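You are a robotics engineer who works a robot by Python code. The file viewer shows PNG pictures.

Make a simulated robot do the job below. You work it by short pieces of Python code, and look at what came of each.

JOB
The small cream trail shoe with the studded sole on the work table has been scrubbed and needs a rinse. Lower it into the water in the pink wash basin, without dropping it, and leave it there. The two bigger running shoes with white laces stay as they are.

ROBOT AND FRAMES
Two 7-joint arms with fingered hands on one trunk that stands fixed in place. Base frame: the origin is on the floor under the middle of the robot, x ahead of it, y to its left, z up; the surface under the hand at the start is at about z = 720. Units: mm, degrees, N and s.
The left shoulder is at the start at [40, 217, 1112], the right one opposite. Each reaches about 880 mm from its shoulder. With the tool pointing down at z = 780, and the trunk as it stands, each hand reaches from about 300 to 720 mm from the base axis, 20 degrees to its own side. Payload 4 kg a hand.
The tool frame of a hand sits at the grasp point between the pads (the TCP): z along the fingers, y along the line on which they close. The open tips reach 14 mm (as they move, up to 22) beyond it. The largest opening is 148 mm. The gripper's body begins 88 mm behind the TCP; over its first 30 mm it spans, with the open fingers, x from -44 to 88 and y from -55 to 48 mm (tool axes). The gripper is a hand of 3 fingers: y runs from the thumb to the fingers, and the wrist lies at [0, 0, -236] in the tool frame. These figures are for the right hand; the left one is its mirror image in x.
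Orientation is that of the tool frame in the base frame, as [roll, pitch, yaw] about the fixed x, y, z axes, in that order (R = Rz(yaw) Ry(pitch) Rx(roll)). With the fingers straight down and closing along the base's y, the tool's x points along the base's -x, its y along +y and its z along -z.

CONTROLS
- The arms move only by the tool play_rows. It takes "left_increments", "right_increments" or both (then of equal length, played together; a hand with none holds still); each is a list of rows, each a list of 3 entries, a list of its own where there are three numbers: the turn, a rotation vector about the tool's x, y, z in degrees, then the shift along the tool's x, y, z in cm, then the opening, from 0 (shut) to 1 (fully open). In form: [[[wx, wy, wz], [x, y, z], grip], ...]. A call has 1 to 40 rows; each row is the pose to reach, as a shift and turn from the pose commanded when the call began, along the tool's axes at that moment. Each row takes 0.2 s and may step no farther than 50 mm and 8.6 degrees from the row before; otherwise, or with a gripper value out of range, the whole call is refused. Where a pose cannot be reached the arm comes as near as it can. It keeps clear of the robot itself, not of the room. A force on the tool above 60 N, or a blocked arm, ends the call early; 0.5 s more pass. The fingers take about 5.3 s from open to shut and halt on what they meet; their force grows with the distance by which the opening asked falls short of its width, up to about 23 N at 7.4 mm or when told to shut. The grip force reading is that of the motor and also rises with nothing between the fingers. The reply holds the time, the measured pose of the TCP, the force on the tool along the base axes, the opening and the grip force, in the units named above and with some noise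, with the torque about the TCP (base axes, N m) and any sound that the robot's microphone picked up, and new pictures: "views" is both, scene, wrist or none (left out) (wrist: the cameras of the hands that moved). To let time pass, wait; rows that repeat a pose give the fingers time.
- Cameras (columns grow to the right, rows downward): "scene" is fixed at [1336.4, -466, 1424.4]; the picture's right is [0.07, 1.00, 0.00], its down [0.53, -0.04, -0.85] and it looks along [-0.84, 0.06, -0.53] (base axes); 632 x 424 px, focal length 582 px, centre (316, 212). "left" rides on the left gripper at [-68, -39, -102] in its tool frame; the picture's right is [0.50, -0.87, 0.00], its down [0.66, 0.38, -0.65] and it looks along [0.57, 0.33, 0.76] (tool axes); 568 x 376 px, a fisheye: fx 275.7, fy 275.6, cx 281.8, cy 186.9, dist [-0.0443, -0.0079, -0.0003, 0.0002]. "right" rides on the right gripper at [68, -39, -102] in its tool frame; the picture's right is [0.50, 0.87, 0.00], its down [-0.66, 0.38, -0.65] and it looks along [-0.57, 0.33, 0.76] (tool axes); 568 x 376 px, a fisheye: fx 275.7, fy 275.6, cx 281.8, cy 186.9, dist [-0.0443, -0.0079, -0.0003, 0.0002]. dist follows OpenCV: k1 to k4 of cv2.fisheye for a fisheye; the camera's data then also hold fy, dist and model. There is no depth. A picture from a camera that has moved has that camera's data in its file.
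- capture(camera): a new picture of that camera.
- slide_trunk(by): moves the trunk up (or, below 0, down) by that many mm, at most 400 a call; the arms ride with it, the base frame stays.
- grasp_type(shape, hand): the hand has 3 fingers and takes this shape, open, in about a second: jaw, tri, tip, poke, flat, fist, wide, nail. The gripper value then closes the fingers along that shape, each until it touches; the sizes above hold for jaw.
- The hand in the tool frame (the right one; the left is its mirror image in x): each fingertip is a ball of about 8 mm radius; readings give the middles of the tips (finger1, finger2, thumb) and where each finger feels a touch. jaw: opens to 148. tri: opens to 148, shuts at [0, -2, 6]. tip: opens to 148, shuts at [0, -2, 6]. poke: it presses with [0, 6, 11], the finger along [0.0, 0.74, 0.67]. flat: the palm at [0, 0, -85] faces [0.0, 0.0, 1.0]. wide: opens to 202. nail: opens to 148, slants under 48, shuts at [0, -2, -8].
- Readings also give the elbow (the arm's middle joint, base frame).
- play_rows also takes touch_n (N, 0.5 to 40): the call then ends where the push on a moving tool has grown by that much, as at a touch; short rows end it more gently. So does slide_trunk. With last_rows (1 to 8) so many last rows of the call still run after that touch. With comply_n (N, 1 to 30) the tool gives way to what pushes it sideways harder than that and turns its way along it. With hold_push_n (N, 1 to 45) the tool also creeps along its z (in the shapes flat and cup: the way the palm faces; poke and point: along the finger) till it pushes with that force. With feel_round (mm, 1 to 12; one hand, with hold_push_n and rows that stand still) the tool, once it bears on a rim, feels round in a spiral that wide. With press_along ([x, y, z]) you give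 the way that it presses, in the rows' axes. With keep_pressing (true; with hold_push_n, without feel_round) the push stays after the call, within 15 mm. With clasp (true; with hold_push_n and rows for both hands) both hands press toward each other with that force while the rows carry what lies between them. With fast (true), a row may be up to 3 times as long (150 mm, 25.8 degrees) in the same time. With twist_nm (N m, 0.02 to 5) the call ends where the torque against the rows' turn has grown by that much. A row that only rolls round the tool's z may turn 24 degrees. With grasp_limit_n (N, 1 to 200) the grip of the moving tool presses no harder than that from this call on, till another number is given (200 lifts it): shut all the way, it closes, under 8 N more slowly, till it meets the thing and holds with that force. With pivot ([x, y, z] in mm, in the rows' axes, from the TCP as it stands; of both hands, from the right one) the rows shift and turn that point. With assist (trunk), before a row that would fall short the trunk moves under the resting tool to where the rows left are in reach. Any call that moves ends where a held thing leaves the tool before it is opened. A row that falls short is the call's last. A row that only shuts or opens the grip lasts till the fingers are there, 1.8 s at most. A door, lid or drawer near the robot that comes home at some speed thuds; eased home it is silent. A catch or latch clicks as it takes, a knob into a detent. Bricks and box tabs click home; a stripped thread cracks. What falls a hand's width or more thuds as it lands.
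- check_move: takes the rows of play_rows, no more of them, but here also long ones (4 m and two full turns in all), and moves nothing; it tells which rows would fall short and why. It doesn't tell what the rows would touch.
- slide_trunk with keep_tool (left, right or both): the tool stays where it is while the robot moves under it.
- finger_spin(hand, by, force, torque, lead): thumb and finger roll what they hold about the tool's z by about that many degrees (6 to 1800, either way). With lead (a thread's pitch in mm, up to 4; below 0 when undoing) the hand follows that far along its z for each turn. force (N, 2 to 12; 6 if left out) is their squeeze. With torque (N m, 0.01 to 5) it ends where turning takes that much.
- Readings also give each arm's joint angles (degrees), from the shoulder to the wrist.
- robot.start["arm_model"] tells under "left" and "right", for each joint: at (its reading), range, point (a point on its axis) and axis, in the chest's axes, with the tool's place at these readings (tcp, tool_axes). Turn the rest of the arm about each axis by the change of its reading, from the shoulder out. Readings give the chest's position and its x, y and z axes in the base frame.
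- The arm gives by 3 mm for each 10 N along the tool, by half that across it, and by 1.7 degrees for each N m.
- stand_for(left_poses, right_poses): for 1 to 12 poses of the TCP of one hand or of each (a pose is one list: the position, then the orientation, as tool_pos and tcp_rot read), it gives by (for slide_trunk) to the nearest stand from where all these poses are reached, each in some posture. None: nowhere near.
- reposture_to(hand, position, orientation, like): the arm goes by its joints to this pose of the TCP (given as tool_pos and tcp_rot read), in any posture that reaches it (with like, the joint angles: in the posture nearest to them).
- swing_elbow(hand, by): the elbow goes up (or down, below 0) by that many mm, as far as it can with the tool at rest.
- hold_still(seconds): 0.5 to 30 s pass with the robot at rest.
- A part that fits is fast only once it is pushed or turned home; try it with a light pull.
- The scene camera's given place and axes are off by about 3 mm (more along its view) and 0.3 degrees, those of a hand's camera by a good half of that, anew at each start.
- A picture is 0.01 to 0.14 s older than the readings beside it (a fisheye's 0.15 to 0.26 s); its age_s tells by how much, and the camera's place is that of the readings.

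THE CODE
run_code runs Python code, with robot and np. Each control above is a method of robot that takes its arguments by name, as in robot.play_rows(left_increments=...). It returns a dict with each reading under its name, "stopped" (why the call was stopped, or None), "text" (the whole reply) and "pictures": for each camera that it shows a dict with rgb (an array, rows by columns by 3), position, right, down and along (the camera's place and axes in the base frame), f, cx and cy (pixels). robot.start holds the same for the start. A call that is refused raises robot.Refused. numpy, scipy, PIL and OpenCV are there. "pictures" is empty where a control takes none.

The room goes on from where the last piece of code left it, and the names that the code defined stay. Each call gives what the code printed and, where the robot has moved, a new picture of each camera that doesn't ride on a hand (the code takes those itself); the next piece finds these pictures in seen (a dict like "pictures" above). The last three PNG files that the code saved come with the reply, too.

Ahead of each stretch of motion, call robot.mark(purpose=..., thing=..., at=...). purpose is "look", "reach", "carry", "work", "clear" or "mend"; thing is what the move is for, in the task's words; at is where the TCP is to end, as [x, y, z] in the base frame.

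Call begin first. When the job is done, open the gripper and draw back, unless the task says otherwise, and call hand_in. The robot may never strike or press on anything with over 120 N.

Request:
begin()

```text
The code runs in /workdir/runs/start0.
t: 0.0
left_tool_pos: [451.7, -46.9, 1117.1]
left_tcp_rot: [179.9, -0.1, -179.8]
left_wrist_force: [-0.2, 0.1, 0.8]
left_moment: [0.03, 0.0, -0.05]
left_width: 148.1
left_grasp_force: 0.1
left_shape: jaw
left_fingertips: [[-70.6, 41.6, 6.2], [70.8, 41.0, 6.1], [0.1, -82.6, 5.7]]
left_joint angles: [124.2, 4.1, -95.0, 78.1, -95.2, 116.3, -54.7]
left_elbow: [348.7, 214.5, 1315.0]
right_tool_pos: [396.2, -485.0, 1126.4]
right_tcp_rot: [179.9, -0.1, -180.0]
right_wrist_force: [0.2, -0.7, 0.4]
right_moment: [0.03, -0.01, 0.02]
right_width: 147.8
right_grasp_force: 0.0
right_shape: jaw
right_fingertips: [[70.4, 40.7, 6.2], [-71.6, 41.0, 6.1], [0.1, -82.3, 6.0]]
right_joint angles: [116.0, -4.2, 76.1, 87.9, 14.8, 133.1, -49.6]
right_elbow: [365.7, -217.7, 1279.4]
trunk travel left (down, up): [-282.0, 223.0]
chest position: [5.0, -1.5, 1110.5]
chest axes: [[1.0, -0.0004, -0.0046], [0.0004, 1.0, 0.0012], [0.0046, -0.0012, 1.0]]
at 0 s; pictures: scene
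```

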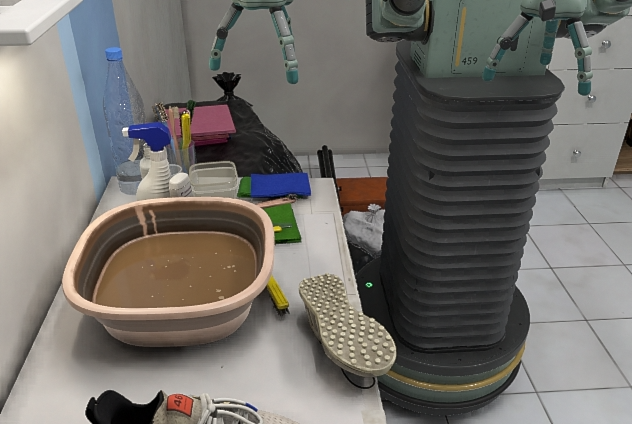

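```python
from PIL import Image
import cv2, json
print(robot.start.keys())
for k,v in robot.start.items():
    if k not in('pictures',): print(k, v)
P={}
for c in ['scene','left','right']:
    r=robot.capture(camera=c)
    p=r['pictures'][c]; P[c]=p
    print(c,{k:v for k,v in p.items() if k!='rgb'})
    im=Image.fromarray(p['rgb']); im=im.resize((im.width*2,im.height*2),Image.LANCZOS); im.save(f'{c}0.png')
```

```text
dict_keys(['stopped', 'text', 't', 'left_tool_pos', 'left_tcp_rot', 'left_wrist_force', 'left_moment', 'left_width', 'left_grasp_force', 'left_shape', 'left_fingertips', 'left_joint angles', 'left_elbow', 'right_tool_pos', 'right_tcp_rot', 'right_wrist_force', 'right_moment', 'right_width', 'right_grasp_force', 'right_shape', 'right_fingertips', 'right_joint angles', 'right_elbow', 'trunk travel left (down, up)', 'chest position', 'chest axes', 'pictures', 'arm_model'])
stopped None
text t: 0.0
left_tool_pos: [451.7, -46.9, 1117.1]
left_tcp_rot: [179.9, -0.1, -179.8]
left_wrist_force: [-0.2, 0.1, 0.8]
left_moment: [0.03, 0.0, -0.05]
left_width: 148.1
left_grasp_force: 0.1
left_shape: jaw
left_fingertips: [[-70.6, 41.6, 6.2], [70.8, 41.0, 6.1], [0.1, -82.6, 5.7]]
left_joint angles: [124.2, 4.1, -95.0, 78.1, -95.2, 116.3, -54.7]
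left_elbow: [348.7, 214.5, 1315.0]
right_tool_pos: [396.2, -485.0, 1126.4]
right_tcp_rot: [179.9, -0.1, -180.0]
right_wrist_force: [0.2, -0.7, 0.4]
right_moment: [0.03, -0.01, 0.02]
right_width: 147.8
right_grasp_force: 0.0
right_shape: jaw
right_fingertips: [[70.4, 40.7, 6.2], [-71.6, 41.0, 6.1], [0.1, -82.3, 6.0]]
right_joint angles: [116.0, -4.2, 76.1, 87.9, 14.8, 133.1, -49.6]
right_elbow: [365.7, -217.7, 1279.4]
trunk travel left (down, up): [-282.0, 223.0]
chest position: [5.0, -1.5, 1110.5]
chest axes: [[1.0, -0.0004, -0.0046], [0.0004, 1.0, 0.0012], [0.0046, -0.0012, 1.0]]
t 0.0
left_tool_pos [451.7, -46.9, 1117.1]
left_tcp_rot [179.9, -0.1, -179.8]
left_wrist_force [-0.2, 0.1, 0.8]
left_moment [0.03, 0.0, -0.05]
left_width 148.1
left_grasp_force 0.1
left_shape jaw
left_fingertips [[-70.6, 41.6, 6.2], [70.8, 41.0, 6.1], [0.1, -82.6, 5.7]]
left_joint angles [124.2, 4.1, -95.0, 78.1, -95.2, 116.3, -54.7]
left_elbow [348.7, 214.5, 1315.0]
right_tool_pos [396.2, -485.0, 1126.4]
right_tcp_rot [179.9, -0.1, -180.0]
right_wrist_force [0.2, -0.7, 0.4]
right_moment [0.03, -0.01, 0.02]
right_width 147.8
right_grasp_force 0.0
right_shape jaw
right_fingertips [[70.4, 40.7, 6.2], [-71.6, 41.0, 6.1], [0.1, -82.3, 6.0]]
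right_joint angles [116.0, -4.2, 76.1, 87.9, 14.8, 133.1, -49.6]
right_elbow [365.7, -217.7, 1279.4]
trunk travel left (down, up) [-282.0, 223.0]
chest position [5.0, -1.5, 1110.5]
chest axes [[1.0, -0.0004, -0.0046], [0.0004, 1.0, 0.0012], [0.0046, -0.0012, 1.0]]
arm_model {'left': {'at': [124.17, 4.09, -94.96, 78.08, -95.17, 116.32, -54.74], 'range': [[-66.0, 170.0], [-23.0, 147.0], [-147.0, 147.0], [2.0, 144.0], [-164.0, 164.0], [-164.0, 164.0], [-172.0, 172.0]], 'point': [[34.9, 147.8, 0.8], [34.9, 217.9, 0.7], [125.0, 225.8, 62.5], [338.6, 214.3, 205.8], [386.6, 137.5, 230.3], [438.5, -43.4, 246.8], [439.0, -43.5, 191.8]], 'axis': [[0.0, -1.0, 0.0012], [-0.5654, 0.001, 0.8248], [-0.8227, -0.0719, -0.5639], [0.5582, 0.0852, -0.8253], [-0.275, 0.9575, -0.0872], [0.494, 0.71, 0.502], [-0.0078, 0.0029, 1.0]], 'slides': [False, False, False, False, False, False, False], 'tcp': [440.4, -44.0, 11.1], 'tool_axes': [[-1.0, -0.0029, -0.0078], [-0.0028, 1.0, -0.0029], [0.0078, -0.0029, -1.0]]}, 'right': {'at': [116.01, -4.18, 76.09, 87.92, 14.78, 133.14, -49.56], 'range': [[-66.0, 170.0], [-23.0, 147.0], [-147.0, 147.0], [2.0, 144.0], [-164.0, 164.0], [-164.0, 164.0], [-172.0, 172.0]], 'point': [[34.9, -145.0, 1.2], [34.9, -215.2, 1.3], [132.9, -207.2, 49.6], [360.2, -217.5, 169.9], [386.2, -299.9, 206.4], [384.2, -482.1, 256.2], [384.7, -482.2, 201.2]], 'axis': [[0.0, -1.0, 0.0012], [0.4426, -0.0011, -0.8967], [0.8943, 0.0734, 0.4414], [0.4454, -0.2408, -0.8624], [-0.0105, -0.9645, 0.2639], [0.5654, -0.6601, -0.4946], [0.0082, -0.0016, -1.0]], 'slides': [False, False, False, False, False, False, False], 'tcp': [386.2, -482.5, 20.5], 'tool_axes': [[-1.0, 0.0004, -0.0082], [0.0005, 1.0, -0.0015], [0.0082, -0.0016, -1.0]]}}
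scene {'position': array([1336.4, -466. , 1424.4]), 'right': array([0.0714, 0.9974, 0.    ]), 'down': array([ 0.5302, -0.038 , -0.847 ]), 'along': array([-0.8449,  0.0605, -0.5315]), 'f': 582.5, 'cx': 316.0, 'cy': 212.0, 'age_s': 0.096}
left {'position': array([ 519.3,  -87. , 1218.9]), 'right': array([-0.4969, -0.8679,  0.0009]), 'down': array([-0.6551,  0.3757,  0.6556]), 'along': array([-0.5693,  0.3251, -0.7552]), 'f': 275.7, 'cx': 281.8, 'cy': 186.9, 'fy': 275.6, 'dist': array([-0.0443, -0.0079, -0.0003,  0.0002]), 'model': 'fisheye', 'age_s': 0.235}
right {'position': array([ 330.6, -523.6, 1228.4]), 'right': array([-5.001e-01,  8.660e-01,  7.000e-04]), 'down': array([0.6558, 0.3782, 0.6534]), 'along': array([ 0.5656,  0.3272, -0.757 ]), 'f': 275.7, 'cx': 281.8, 'cy': 186.9, 'fy': 275.6, 'dist': array([-0.0443, -0.0079, -0.0003,  0.0002]), 'model': 'fisheye', 'age_s': 0.194}
at 0 s; pictures: scene0.png, left0.png, right0.png
```

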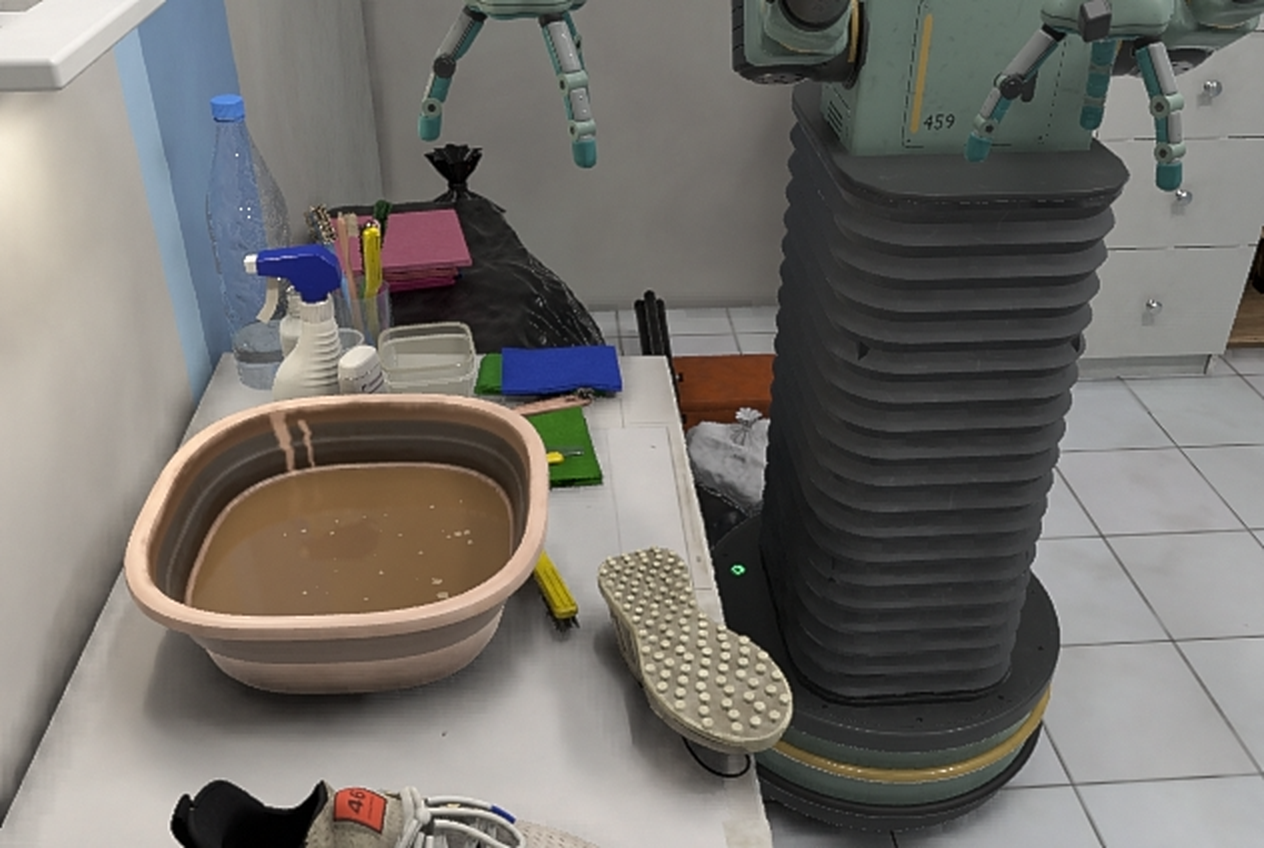

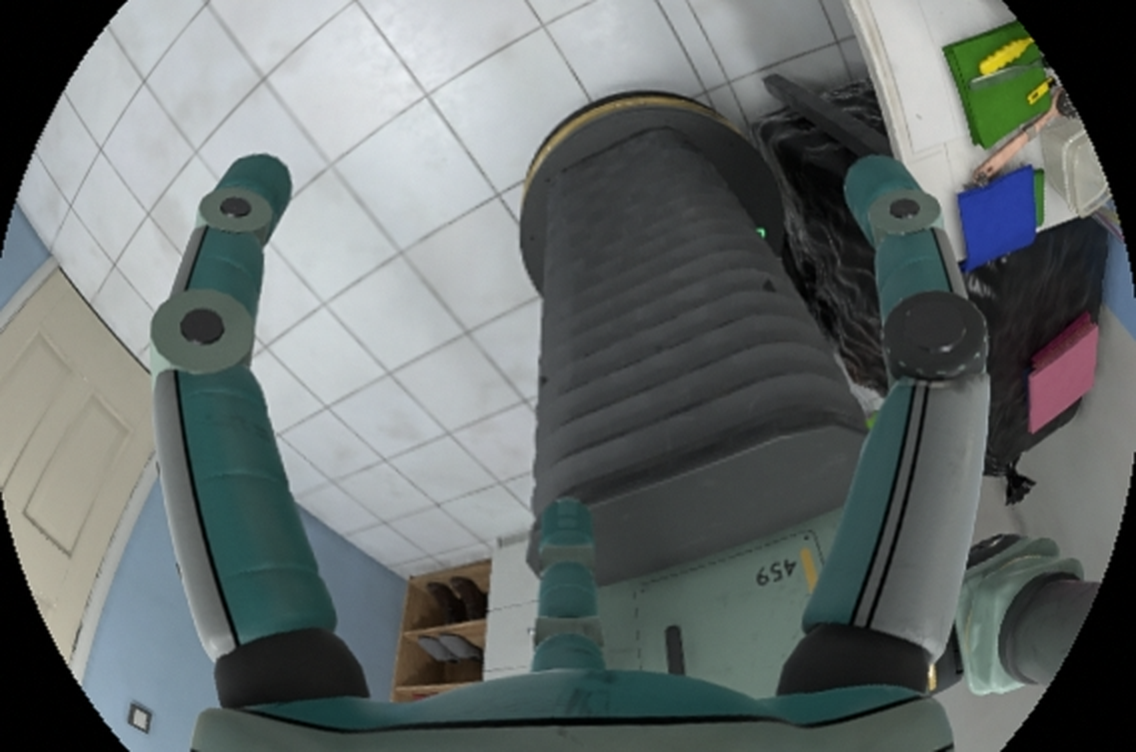

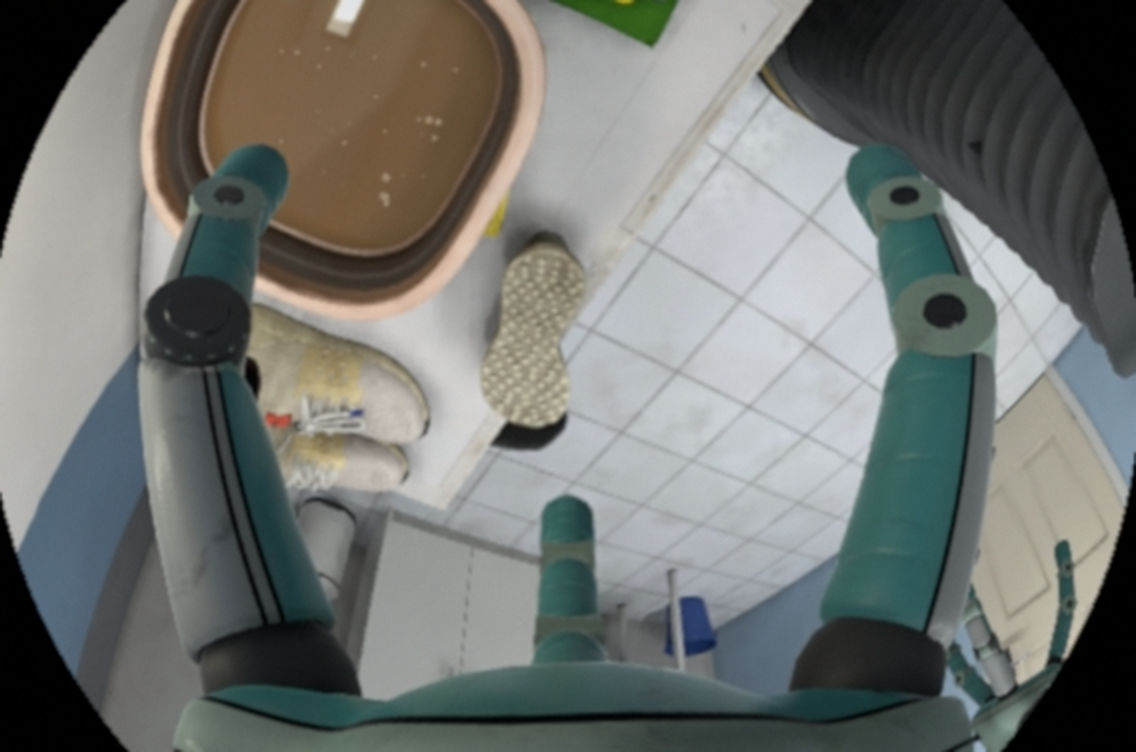

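```python
def ray(p,u,v):
    if p.get('model')=='fisheye':
        K=np.array([[p['f'],0,p['cx']],[0,p['fy'],p['cy']],[0,0,1.]])
        x,y=cv2.fisheye.undistortPoints(np.array([[[u,v]]],float),K,np.array(p['dist'],float))[0,0]
    else:
        x,y=(u-p['cx'])/p['f'],(v-p['cy'])/p['f']
    d=np.array(p['right'])*x+np.array(p['down'])*y+np.array(p['along'])
    return np.array(p['position'],float),d/np.linalg.norm(d)
def onz(p,u,v,z):
    o,d=ray(p,u,v); return o+d*(z-o[2])/d[2]
def proj(p,X):
    X=np.atleast_2d(np.array(X,float))-np.array(p['position'])
    c=np.stack([X@p['right'],X@p['down'],X@p['along']],1)
    if p.get('model')=='fisheye':
        r=np.hypot(c[:,0],c[:,1]); th=np.arctan2(r,c[:,2]); k=p['dist']
        td=th*(1+k[0]*th**2+k[1]*th**4+k[2]*th**6+k[3]*th**8)
        s=td/np.maximum(r,1e-9)
        return np.stack([p['cx']+p['f']*c[:,0]*s,p['cy']+p['fy']*c[:,1]*s],1)
    return np.stack([p['cx']+p['f']*c[:,0]/c[:,2],p['cy']+p['f']*c[:,1]/c[:,2]],1)
def tri(*obs):
    A=np.zeros((3,3));b=np.zeros(3);rs=[]
    for p,u,v in obs:
        o,d=ray(p,u,v);M=np.eye(3)-np.outer(d,d);A+=M;b+=M@o;rs.append((o,M))
    X=np.linalg.solve(A,b)
    return X,[round(float(np.linalg.norm(M@(X-o))),1) for o,M in rs]
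from PIL import ImageDraw
def crop(p,box,s,name,pts=None,step=20):
    im=Image.fromarray(p['rgb']).crop(box); im=im.resize((im.width*s,im.height*s),Image.BICUBIC)
    d=ImageDraw.Draw(im)
    for u in range((box[0]//step+1)*step,box[2],step):
        x=(u-box[0]+.5)*s; d.line([x,0,x,8],fill='red'); d.text((x+2,8),str(u),fill='red')
    for v in range((box[1]//step+1)*step,box[3],step):
        y=(v-box[1]+.5)*s; d.line([0,y,8,y],fill='red'); d.text((10,y-4),str(v),fill='red')
    if pts is not None:
        for (u,v) in pts:
            x=(u-box[0]+.5)*s;y=(v-box[1]+.5)*s; d.ellipse([x-2,y-2,x+2,y+2],fill='cyan')
    im.save(name)
def avgcap(c,n=8):
    ps=[robot.capture(camera=c)['pictures'][c] for i in range(n)]
    p=dict(ps[-1]); p['rgb']=np.mean([q['rgb'].astype(float) for q in ps],0).round().astype(np.uint8); return p
S0=avgcap('scene'); R0=avgcap('right')
crop(S0,(270,255,420,405),7,'a.png',step=10)
crop(R0,(215,100,325,240),7,'b.png',step=10)
```

```text
at 0 s; pictures: a.png, b.png
```

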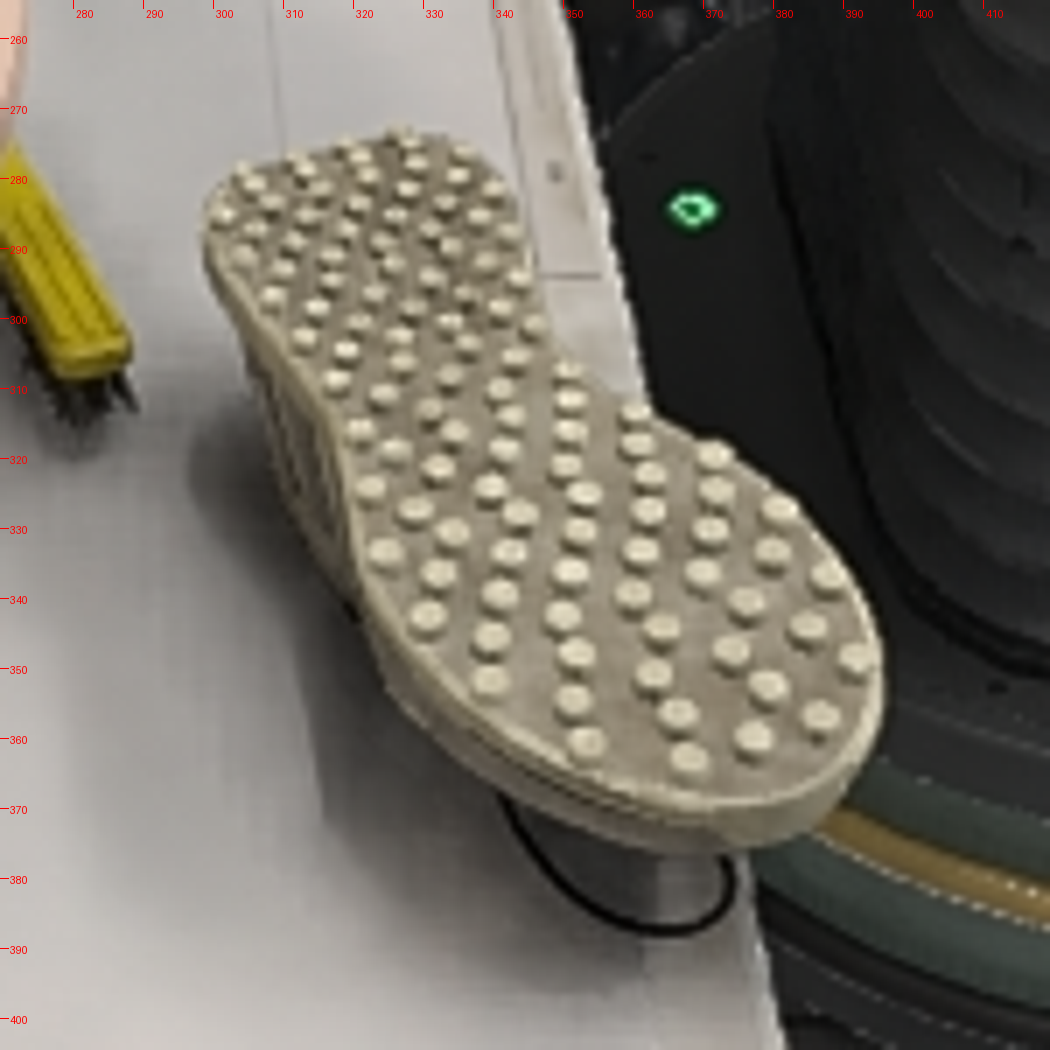

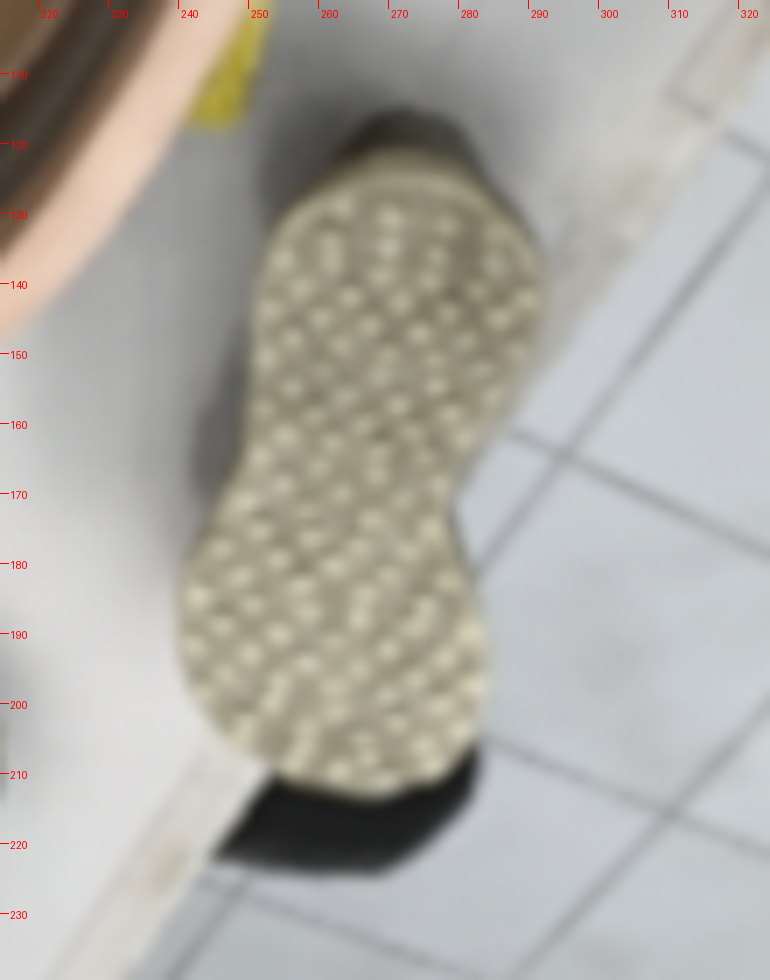

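```python
print('table tape corner',tri((S0,346,293.3),(R0,309.5,112.5)))
def c2p(pts,box,s): return np.array([[box[0]+x/s-.5,box[1]+y/s-.5] for x,y in pts])
so=c2p([(205,235),(208,205),(235,175),(290,158),(350,145),(410,133),(465,143),(505,178),(525,230),(540,290),(555,345),(590,385),(650,412),(720,445),(790,495),(850,565),(880,640),(882,700),(860,755),(810,793),(740,808),(660,797),(580,770),(500,720),(430,655),(375,585),(352,510),(340,440),(315,380),(270,325),(225,275)],(270,255),7)
ro=c2p([(400,168),(450,178),(500,212),(535,255),(543,310),(525,370),(490,425),(458,480),(452,520),(470,580),(490,650),(482,720),(455,770),(410,795),(350,797),(290,778),(230,742),(190,690),(177,630),(185,570),(215,515),(243,460),(250,400),(252,330),(260,265),(285,215),(340,180)],(215,100),7)
from scipy.optimize import least_squares
from scipy.interpolate import splprep,splev
from scipy.spatial import cKDTree
def dens(o,n=600):
    t,_=splprep(np.vstack([o,o[:1]]).T,s=0,per=True); return np.array(splev(np.linspace(0,1,n),t)).T
def onpl(p,pts,pl):
    out=[]
    for u,v in pts:
        o,d=ray(p,u,v); n=np.array([-pl[1],-pl[2],1.]); c=pl[0]-pl[1]*600-pl[2]*(-400)
        out.append(o+d*(c-n@o)/(n@d))
    return np.array(out)
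sd=dens(so)
def res(pl):
    A=onpl(S0,sd,pl);B=onpl(R0,ro,pl); return cKDTree(A).query(B)[0]
for z0 in (780,820):
    f=least_squares(res,[z0,0,0],x_scale=[10,.1,.1],diff_step=None); print(f.x,np.sqrt(np.mean(f.fun**2)))
pl=f.x
A=onpl(S0,so,pl);B=onpl(R0,ro,pl)
print(A.round()); print(B.round())
crop(S0,(50,180,300,360),4,'a.png')
crop(R0,(60,0,300,180),4,'b.png')
```

```text
table tape corner (array([ 508.78080221, -353.28542364,  722.65940707]), [2.4, 2.4])
[ 7.91011907e+02 -1.23283646e-02  3.00279650e-03] 5.20957142972383
[ 7.91049058e+02 -1.27811749e-02  3.57446761e-03] 5.209736665461449
[[ 570. -440.  791.]
 [ 558. -439.  791.]
 [ 547. -432.  792.]
 [ 542. -418.  792.]
 [ 538. -403.  792.]
 [ 534. -387.  792.]
 [ 539. -374.  792.]
 [ 554. -366.  792.]
 [ 573. -363.  792.]
 [ 595. -362.  791.]
 [ 615. -361.  791.]
 [ 629. -354.  791.]
 [ 639. -342.  791.]
 [ 651. -327.  791.]
 [ 668. -314.  790.]
 [ 691. -305.  790.]
 [ 713. -302.  790.]
 [ 730. -305.  790.]
 [ 745. -312.  790.]
 [ 754. -325.  789.]
 [ 757. -340.  789.]
 [ 753. -355.  789.]
 [ 745. -371.  789.]
 [ 730. -386.  789.]
 [ 710. -399.  790.]
 [ 689. -409.  790.]
 [ 666. -412.  790.]
 [ 643. -413.  790.]
 [ 623. -417.  791.]
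 [ 603. -427.  791.]
 [ 585. -436.  791.]]
[[ 537. -425.  792.]
 [ 533. -412.  792.]
 [ 535. -396.  792.]
 [ 542. -382.  792.]
 [ 556. -371.  792.]
 [ 575. -365.  791.]
 [ 595. -364.  791.]
 [ 617. -362.  791.]
 [ 630. -357.  791.]
 [ 647. -341.  791.]
 [ 668. -322.  790.]
 [ 695. -309.  790.]
 [ 720. -305.  790.]
 [ 737. -312.  790.]
 [ 748. -328.  789.]
 [ 750. -349.  789.]
 [ 745. -373.  789.]
 [ 731. -394.  789.]
 [ 710. -408.  790.]
 [ 686. -416.  790.]
 [ 663. -417.  790.]
 [ 641. -419.  790.]
 [ 621. -426.  791.]
 [ 600. -436.  791.]
 [ 581. -443.  791.]
 [ 564. -444.  791.]
 [ 548. -437.  792.]]
at 0 s; pictures: a.png, b.png
```

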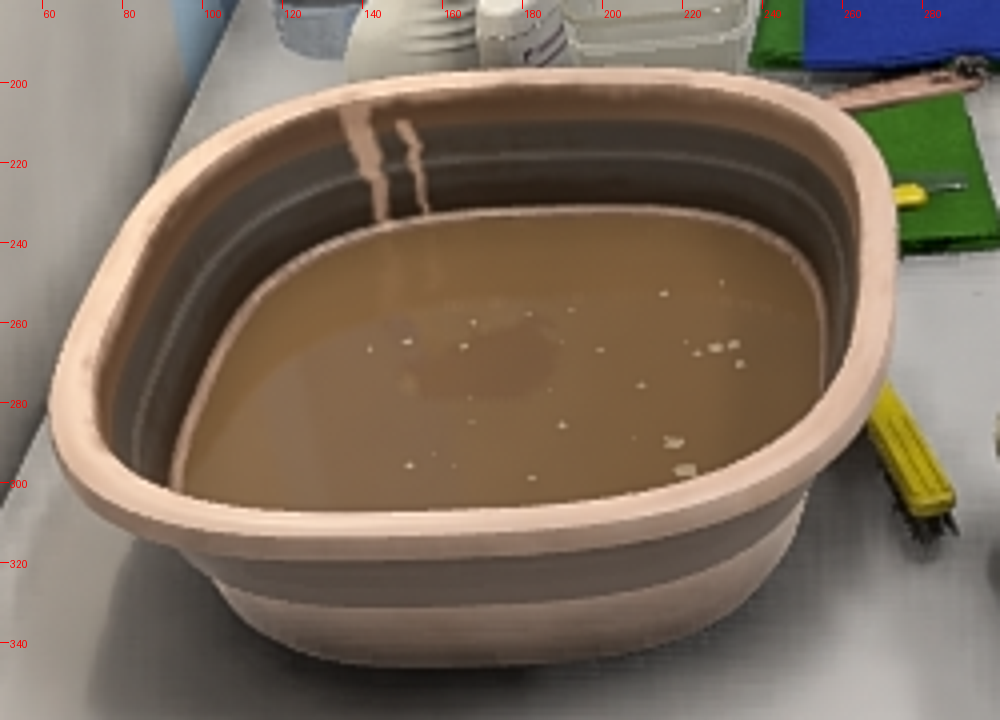

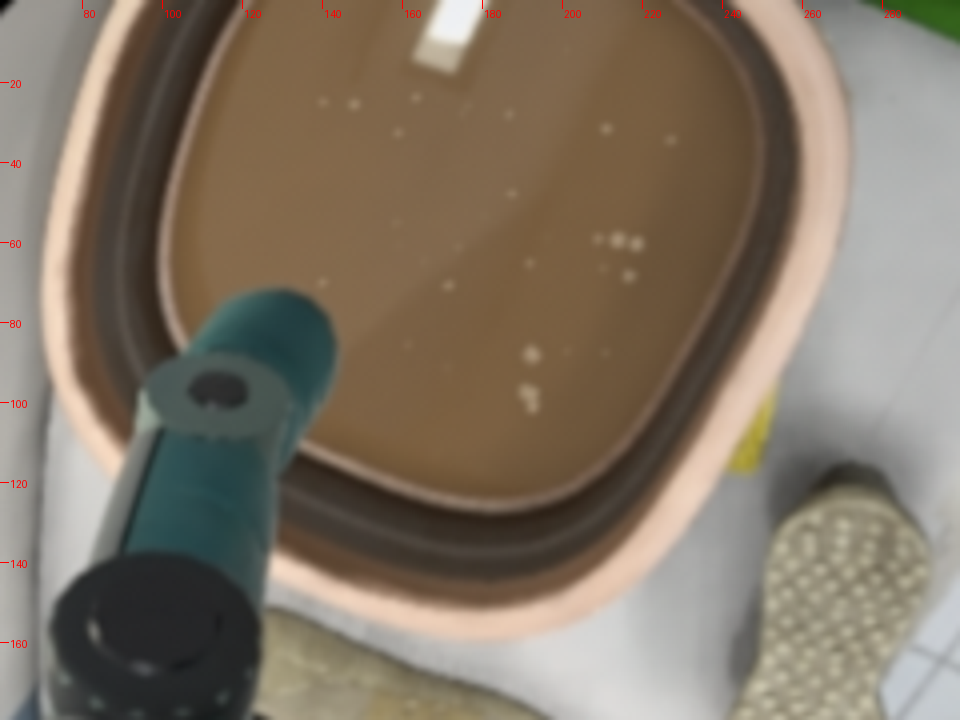

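```python
sb=(50,180);rb=(60,0)
for a,b in [((716,347),(618,240)),((664,293),(606,128)),((409,465),(322,283)),((562,425),(448,285)),((407,341),(354,104)),((673,441),(532,354))]:
    a=c2p([a],sb,4)[0];b=c2p([b],rb,4)[0]; print(tri((S0,*a),(R0,*b)))
# outer rim top edge
srim=c2p([(52,400),(70,335),(110,250),(160,180),(230,125),(330,90),(450,73),(580,68),(700,70),(790,85),(855,120),(888,175),(897,250),(890,340),(860,405),(800,462),(700,503),(560,527),(400,536),(250,530),(150,508),(80,462)],sb,4)
rrim=c2p([(100,5),(72,80),(50,180),(42,270),(50,370),(80,435),(115,478),(280,585),(370,620),(470,640),(550,628),(630,585),(690,510),(750,410),(810,300),(845,210),(850,130),(830,60),(795,5)],rb,4)
sd2=dens(srim)
for z in range(820,880,5):
    A2=onpl(S0,sd2,[z,0,0]);B2=onpl(R0,rrim,[z,0,0]);print(z,np.sqrt(np.mean(cKDTree(A2).query(B2)[0]**2)).round(1))
```

```text
(array([ 480.49554399, -566.211223  ,  776.55785754]), [1.6, 1.6])
(array([ 436.84912348, -592.88657193,  776.6664513 ]), [1.6, 1.6])
(array([ 553.737369  , -691.55152559,  776.62904533]), [1.2, 1.2])
(array([ 531.19948983, -629.95431657,  776.36004071]), [1.5, 1.5])
(array([ 466.60954991, -706.64827164,  777.42308007]), [1.2, 1.2])
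(array([ 546.2275112 , -580.56220471,  776.70817226]), [1.2, 1.2])
820 26.9
825 20.9
830 15.1
835 9.7
840 6.0
845 7.0
850 11.5
855 16.9
860 22.3
865 27.8
870 33.1
875 38.3
at 0 s; pictures: none, as the robot has not moved
```

```python
def ortho(p,z,xr,yr,s=1.5):
    xs=np.arange(xr[1],xr[0],-1/s); ys=np.arange(yr[1],yr[0],-1/s)
    Y,X=np.meshgrid(ys,xs); Q=np.stack([X.ravel(),Y.ravel(),np.full(X.size,z)],1)
    uv=proj(p,Q).astype(np.float32).reshape(*X.shape,2)
    im=Image.fromarray(cv2.remap(p['rgb'],uv[...,0],uv[...,1],cv2.INTER_CUBIC)); d=ImageDraw.Draw(im)
    for x in range(int(np.ceil(xr[0]/50))*50,xr[1],50):
        for y in range(int(np.ceil(yr[0]/50))*50,yr[1],50):
            u=(yr[1]-y)*s;v=(xr[1]-x)*s; d.line([u-3,v,u+3,v],fill='cyan');d.line([u,v-3,u,v+3],fill='cyan')
        d.text((2,(xr[1]-x)*s),str(x),fill='red')
    for y in range(int(np.ceil(yr[0]/50))*50,yr[1],50): d.text(((yr[1]-y)*s,2),str(y),fill='red')
    return im
def side(*ims):
    o=Image.new('RGB',(sum(i.width for i in ims),max(i.height for i in ims)));x=0
    for i in ims:o.paste(i,(x,0));x+=i.width
    return o
side(ortho(S0,846,(150,800),(-900,-400),1.3),ortho(R0,846,(150,800),(-900,-400),1.3)).save('a.png')
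side(ortho(S0,777,(150,800),(-900,-400),1.3),ortho(R0,777,(150,800),(-900,-400),1.3)).save('b.png')
side(ortho(S0,722,(150,950),(-900,-250),1.1),ortho(R0,722,(150,950),(-900,-250),1.1)).save('c.png')
```

```text
at 0 s; pictures: a.png, b.png, c.png
```

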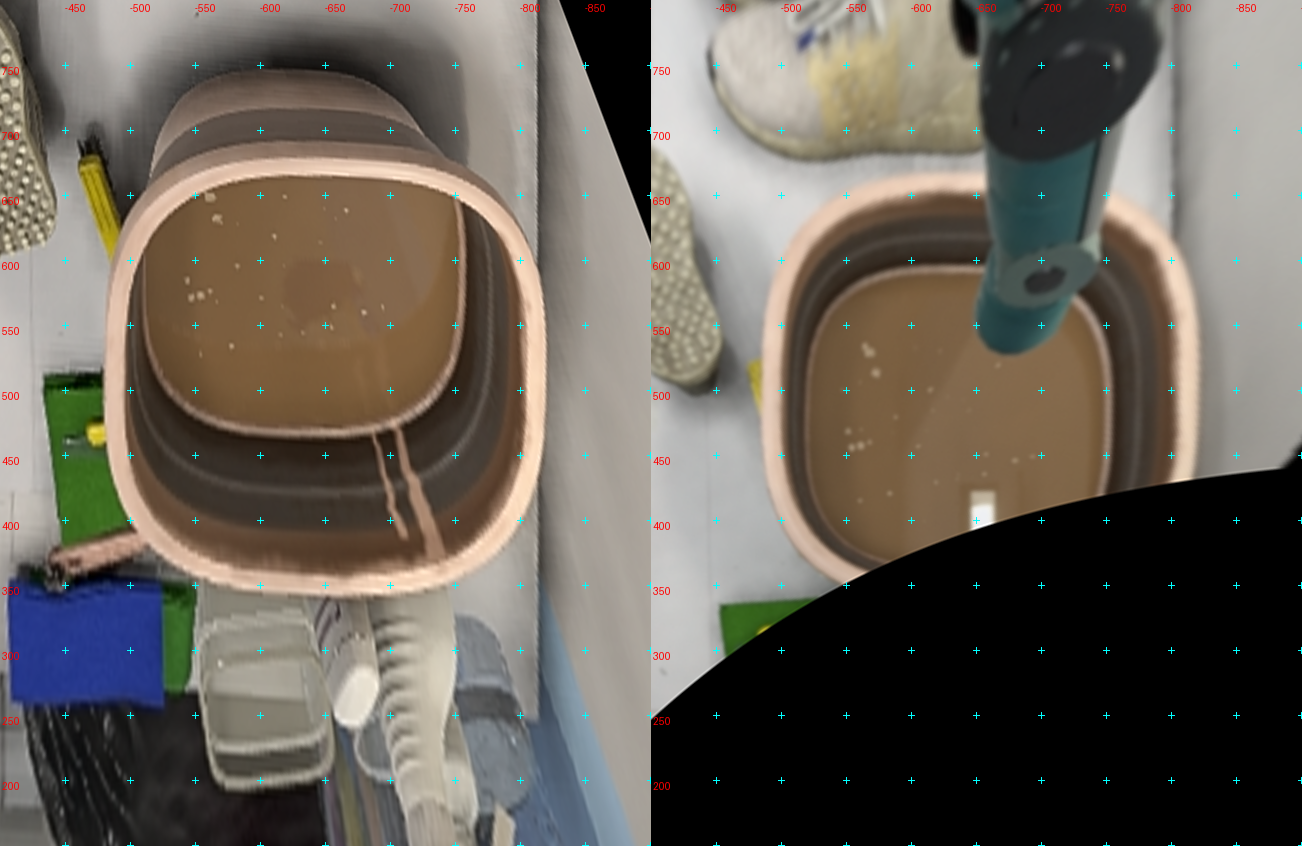

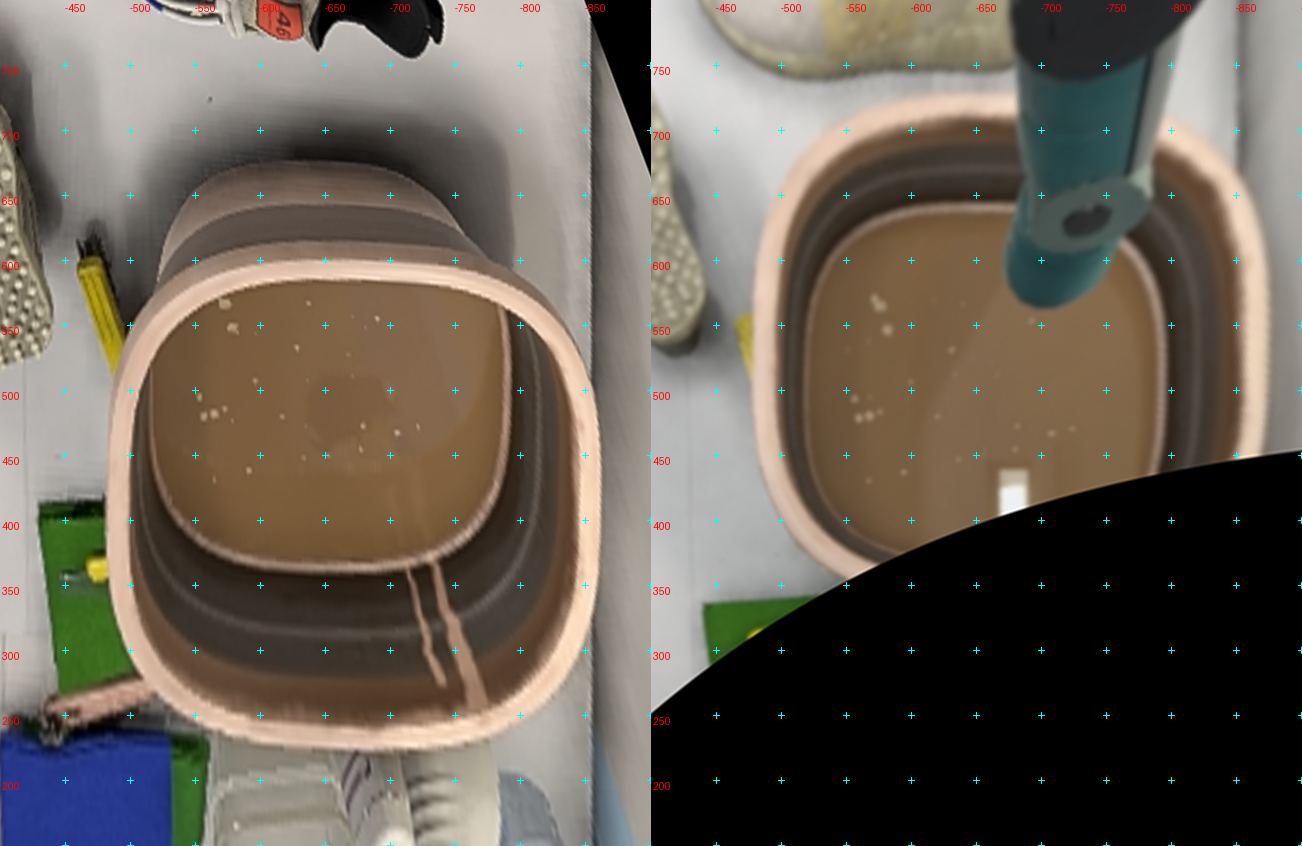

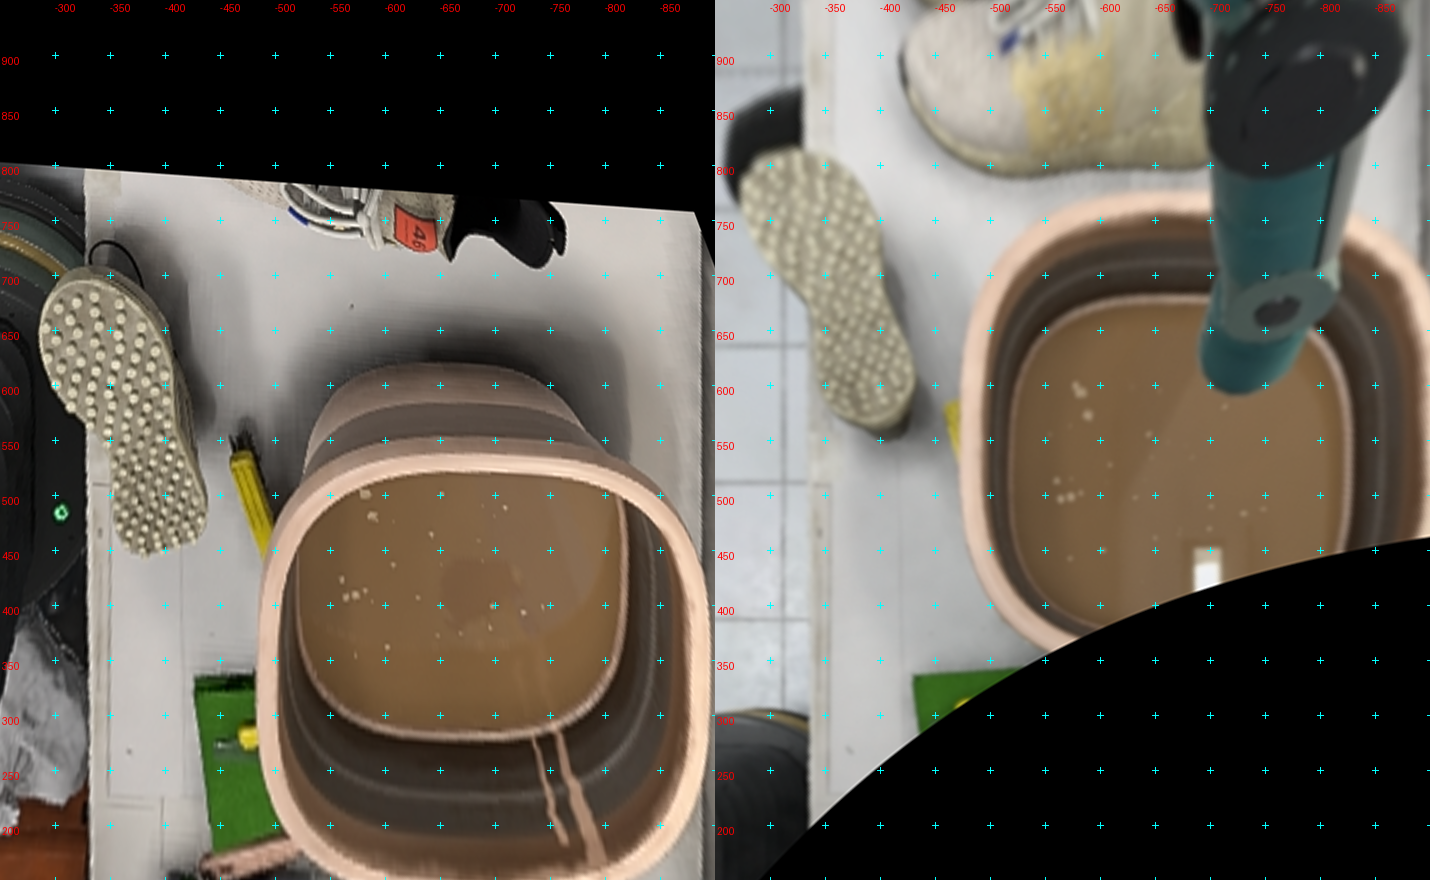

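```python
from scipy.spatial.transform import Rotation as Ro, Slerp
def Rm(rpy): return Ro.from_euler('xyz',rpy,degrees=True)
def Rdown(yaw): return Ro.from_euler('z',yaw,degrees=True)*Rm([180,0,180])
cur={'p':np.array(robot.start['right_tool_pos'],float),'R':Rm(robot.start['right_tcp_rot'])}
def rows_of(poses):
    out=[]
    for p,R,g in poses:
        out.append([list(map(float,(cur['R'].inv()*R).as_rotvec(degrees=True))),list(map(float,cur['R'].inv().apply(np.array(p)-cur['p'])/10)),float(g)])
    return out
def ease(n): 
    t=np.arange(1,n+1)/n; return (1-np.cos(np.pi*t))/2
def line(p1,R1,n,g0,g1=None):
    g1=g0 if g1 is None else g1
    sl=Slerp([0,1],Ro.concatenate([cur['R'],R1]))
    return [(cur['p']+(np.array(p1)-cur['p'])*s,sl(min(s,1)),g0+(g1-g0)*s) for s in ease(n)]
def show(r):
    print('\n'.join(l for l in r['text'].split('\n') if not l.startswith('left_') and not l.startswith('chest axes')))
def play(poses,**k):
    r=robot.play_rows(right_increments=rows_of(poses),**k)
    if r['stopped'] is None: cur['p']=np.array(poses[-1][0],float);cur['R']=poses[-1][1]
    else: cur['p']=np.array(r['right_tool_pos'],float);cur['R']=Rm(r['right_tcp_rot'])
    show(r); return r
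test=[((618,-360,880),Rdown(23),1),((621,-366,765),Rdown(23),1),((615,-375,940),Rdown(23),1),((477,-651,940),Rdown(45),1),((477,-651,765),Rdown(45),1)]
print(robot.check_move(right_increments=rows_of(test))['text'])
a=R0['rgb'][0:135,95:255].astype(float); g=a.mean(2); lo,hi=np.percentile(g[20:70,20:140],[1,99])
Image.fromarray(np.clip((g-lo)/(hi-lo)*255,0,255).astype(np.uint8)).resize((960,810),Image.BICUBIC).save('a.png')
crop(S0,(0,0,320,200),4,'b.png')
```

```text
every row is in reach
right fingertips at the last pose, as now bent (base frame): [[397.0, -672.0, 761.0], [498.0, -572.0, 761.0], [535.0, -709.0, 761.0]]
at 0 s; pictures: scene, a.png, b.png
```

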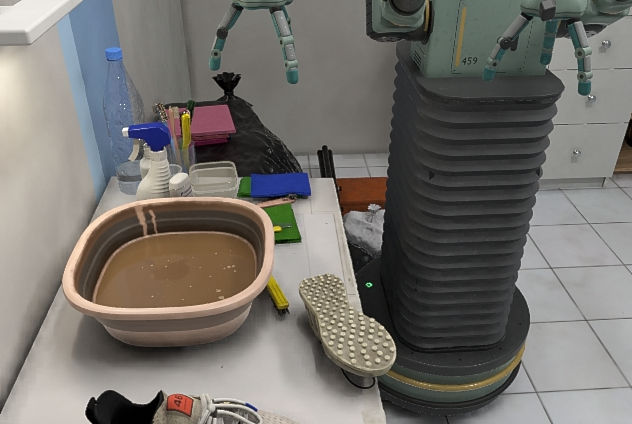

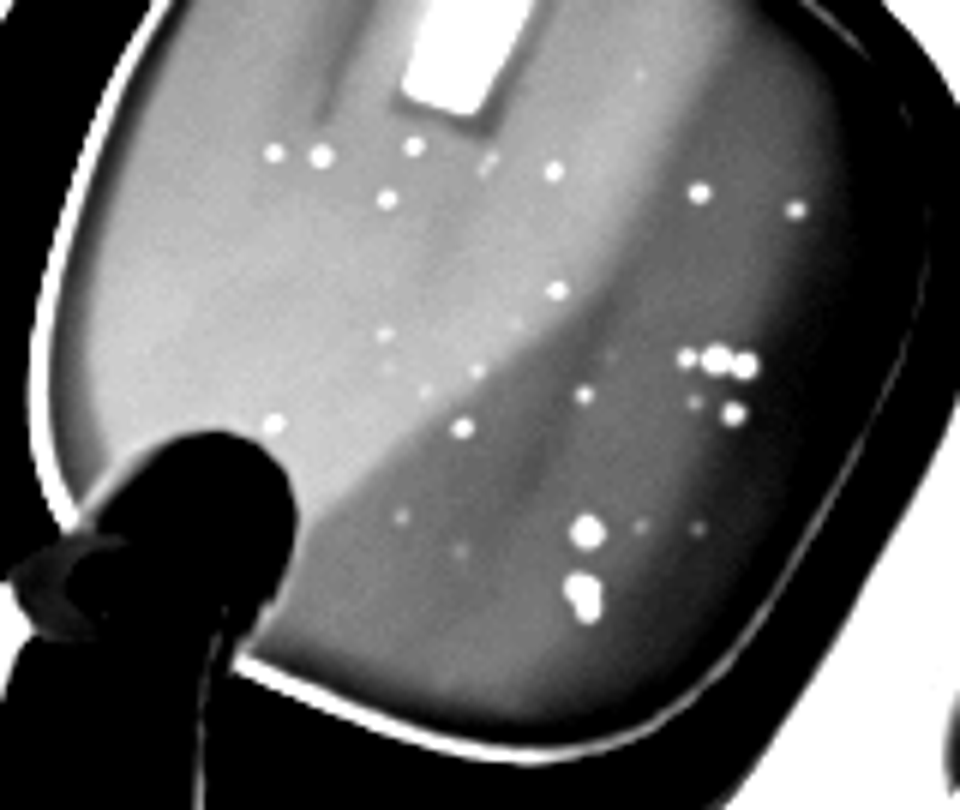

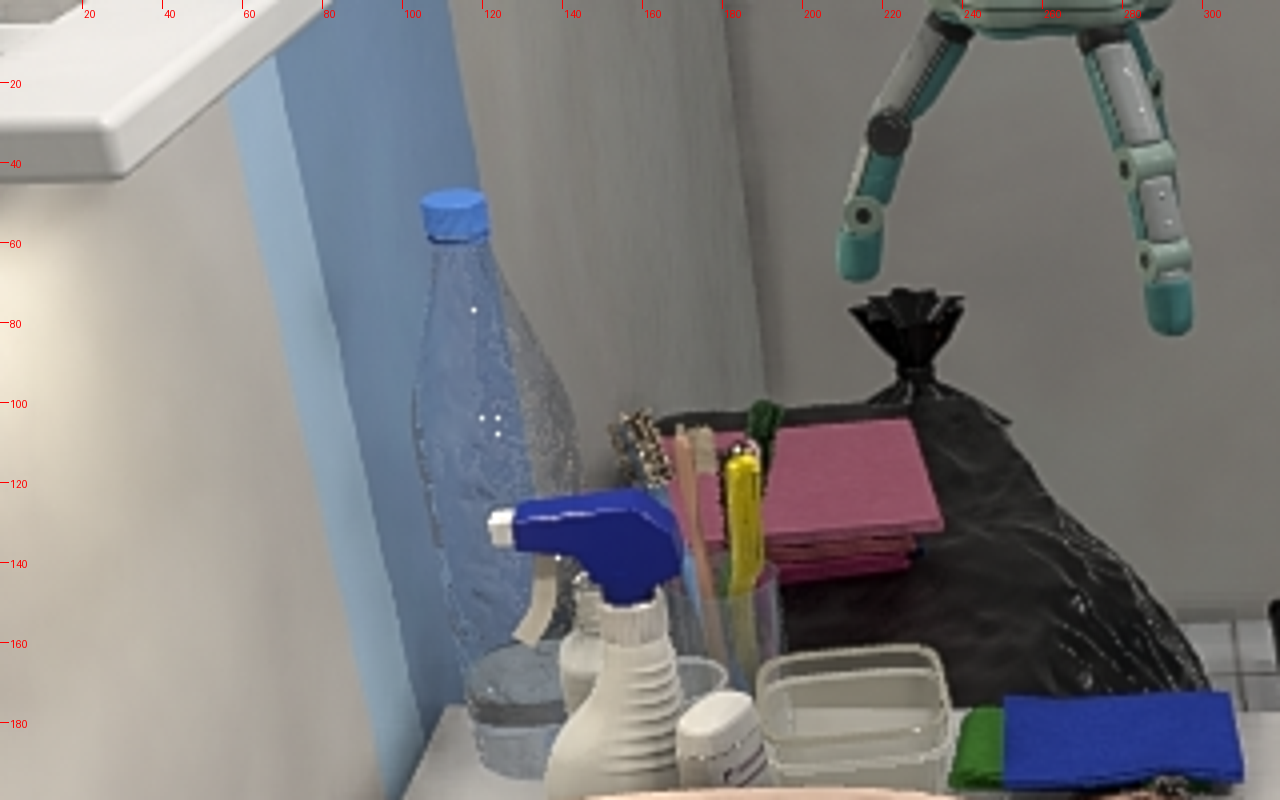

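```python
o,d=ray(S0,30,44)
pts=[]
for y in range(-640,-840,-20):
    X=o+d*(y-o[1])/d[1]; M=X.copy(); M[2]=2*776.6-X[2]; uv=proj(R0,M)[0]; print(X.round(), ((uv-[95,0])*6).round())
robot.mark(purpose='reach',thing='small cream trail shoe',at=[621,-366,765])
r=play(line((618,-360,870),Rdown(23),12,1.0),views='none')
R1=avgcap('right'); S1=avgcap('scene')
crop(R1,(0,0,568,376),2,'a.png',step=50)
```

```text
[ 907. -640. 1305.] [543. 667.]
[ 857. -660. 1291.] [535. 604.]
[ 808. -680. 1277.] [527. 537.]
[ 759. -700. 1264.] [519. 467.]
[ 709. -720. 1250.] [512. 393.]
[ 660. -740. 1236.] [505. 316.]
[ 610. -760. 1223.] [499. 235.]
[ 561. -780. 1209.] [494. 151.]
[ 512. -800. 1195.] [491.  64.]
[ 462. -820. 1181.] [488. -24.]
t: 4.3
right_tool_pos: [617.5, -359.3, 873.3]
right_tcp_rot: [-180.0, 0.3, -157.1]
right_wrist_force: [-0.3, 0.0, 0.3]
right_moment: [0.01, 0.01, 0.01]
right_width: 147.8
right_grasp_force: 0.0
right_shape: jaw
right_fingertips: [[70.4, 40.7, 6.2], [-71.6, 41.0, 6.1], [0.1, -82.3, 6.0]]
right_joint angles: [100.7, -9.7, 114.2, 60.4, 43.0, 90.7, -5.9]
right_elbow: [400.5, -181.8, 1167.4]
right joints allow a turn about the tool's z of: [0.0, -180.0]
trunk travel left (down, up): [-282.0, 223.0]
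chest position: [5.7, -0.7, 1113.7]
at 4 s; pictures: scene, a.png
```

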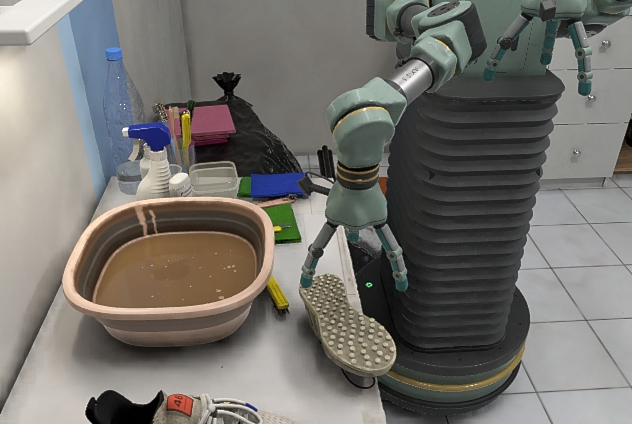

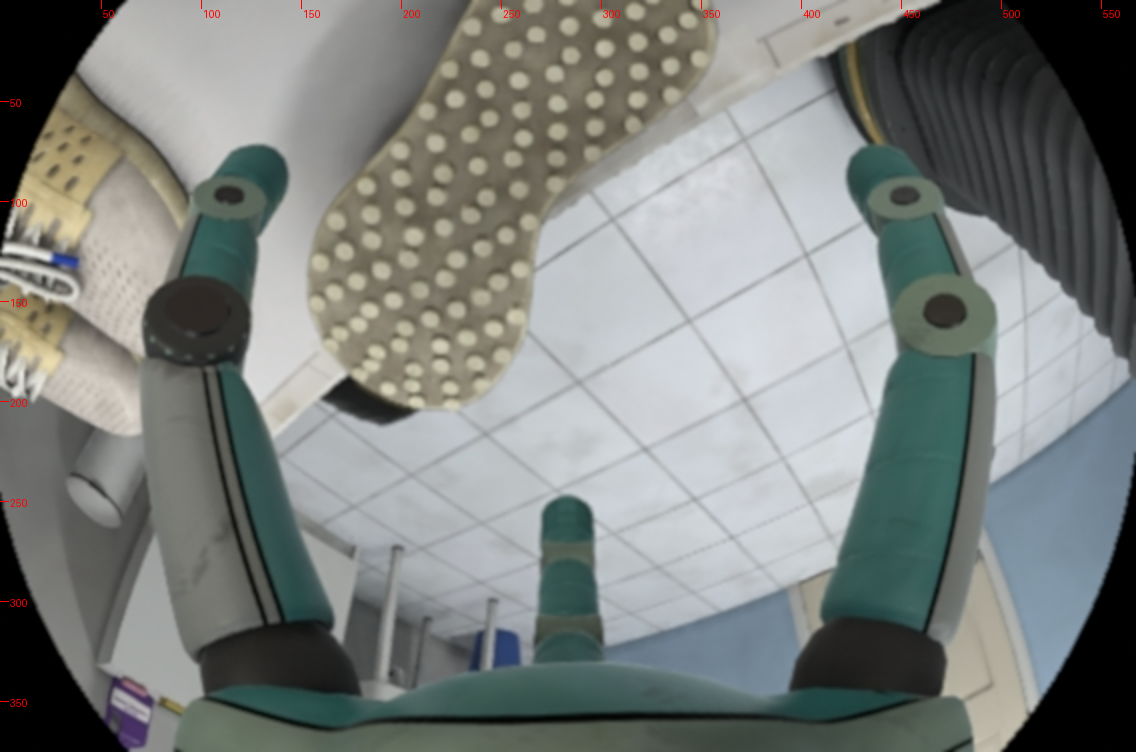

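```python
ims=[]
for z in (790,798):
    side(*[ortho(p,z,(500,790),(-470,-270),2.4) for p in (S0,R1,R0)]).save(f'o{z}.png')
crop(R1,(140,0,380,220),4,'a.png')
```

```text
at 4 s; pictures: o790.png, o798.png, a.png
```

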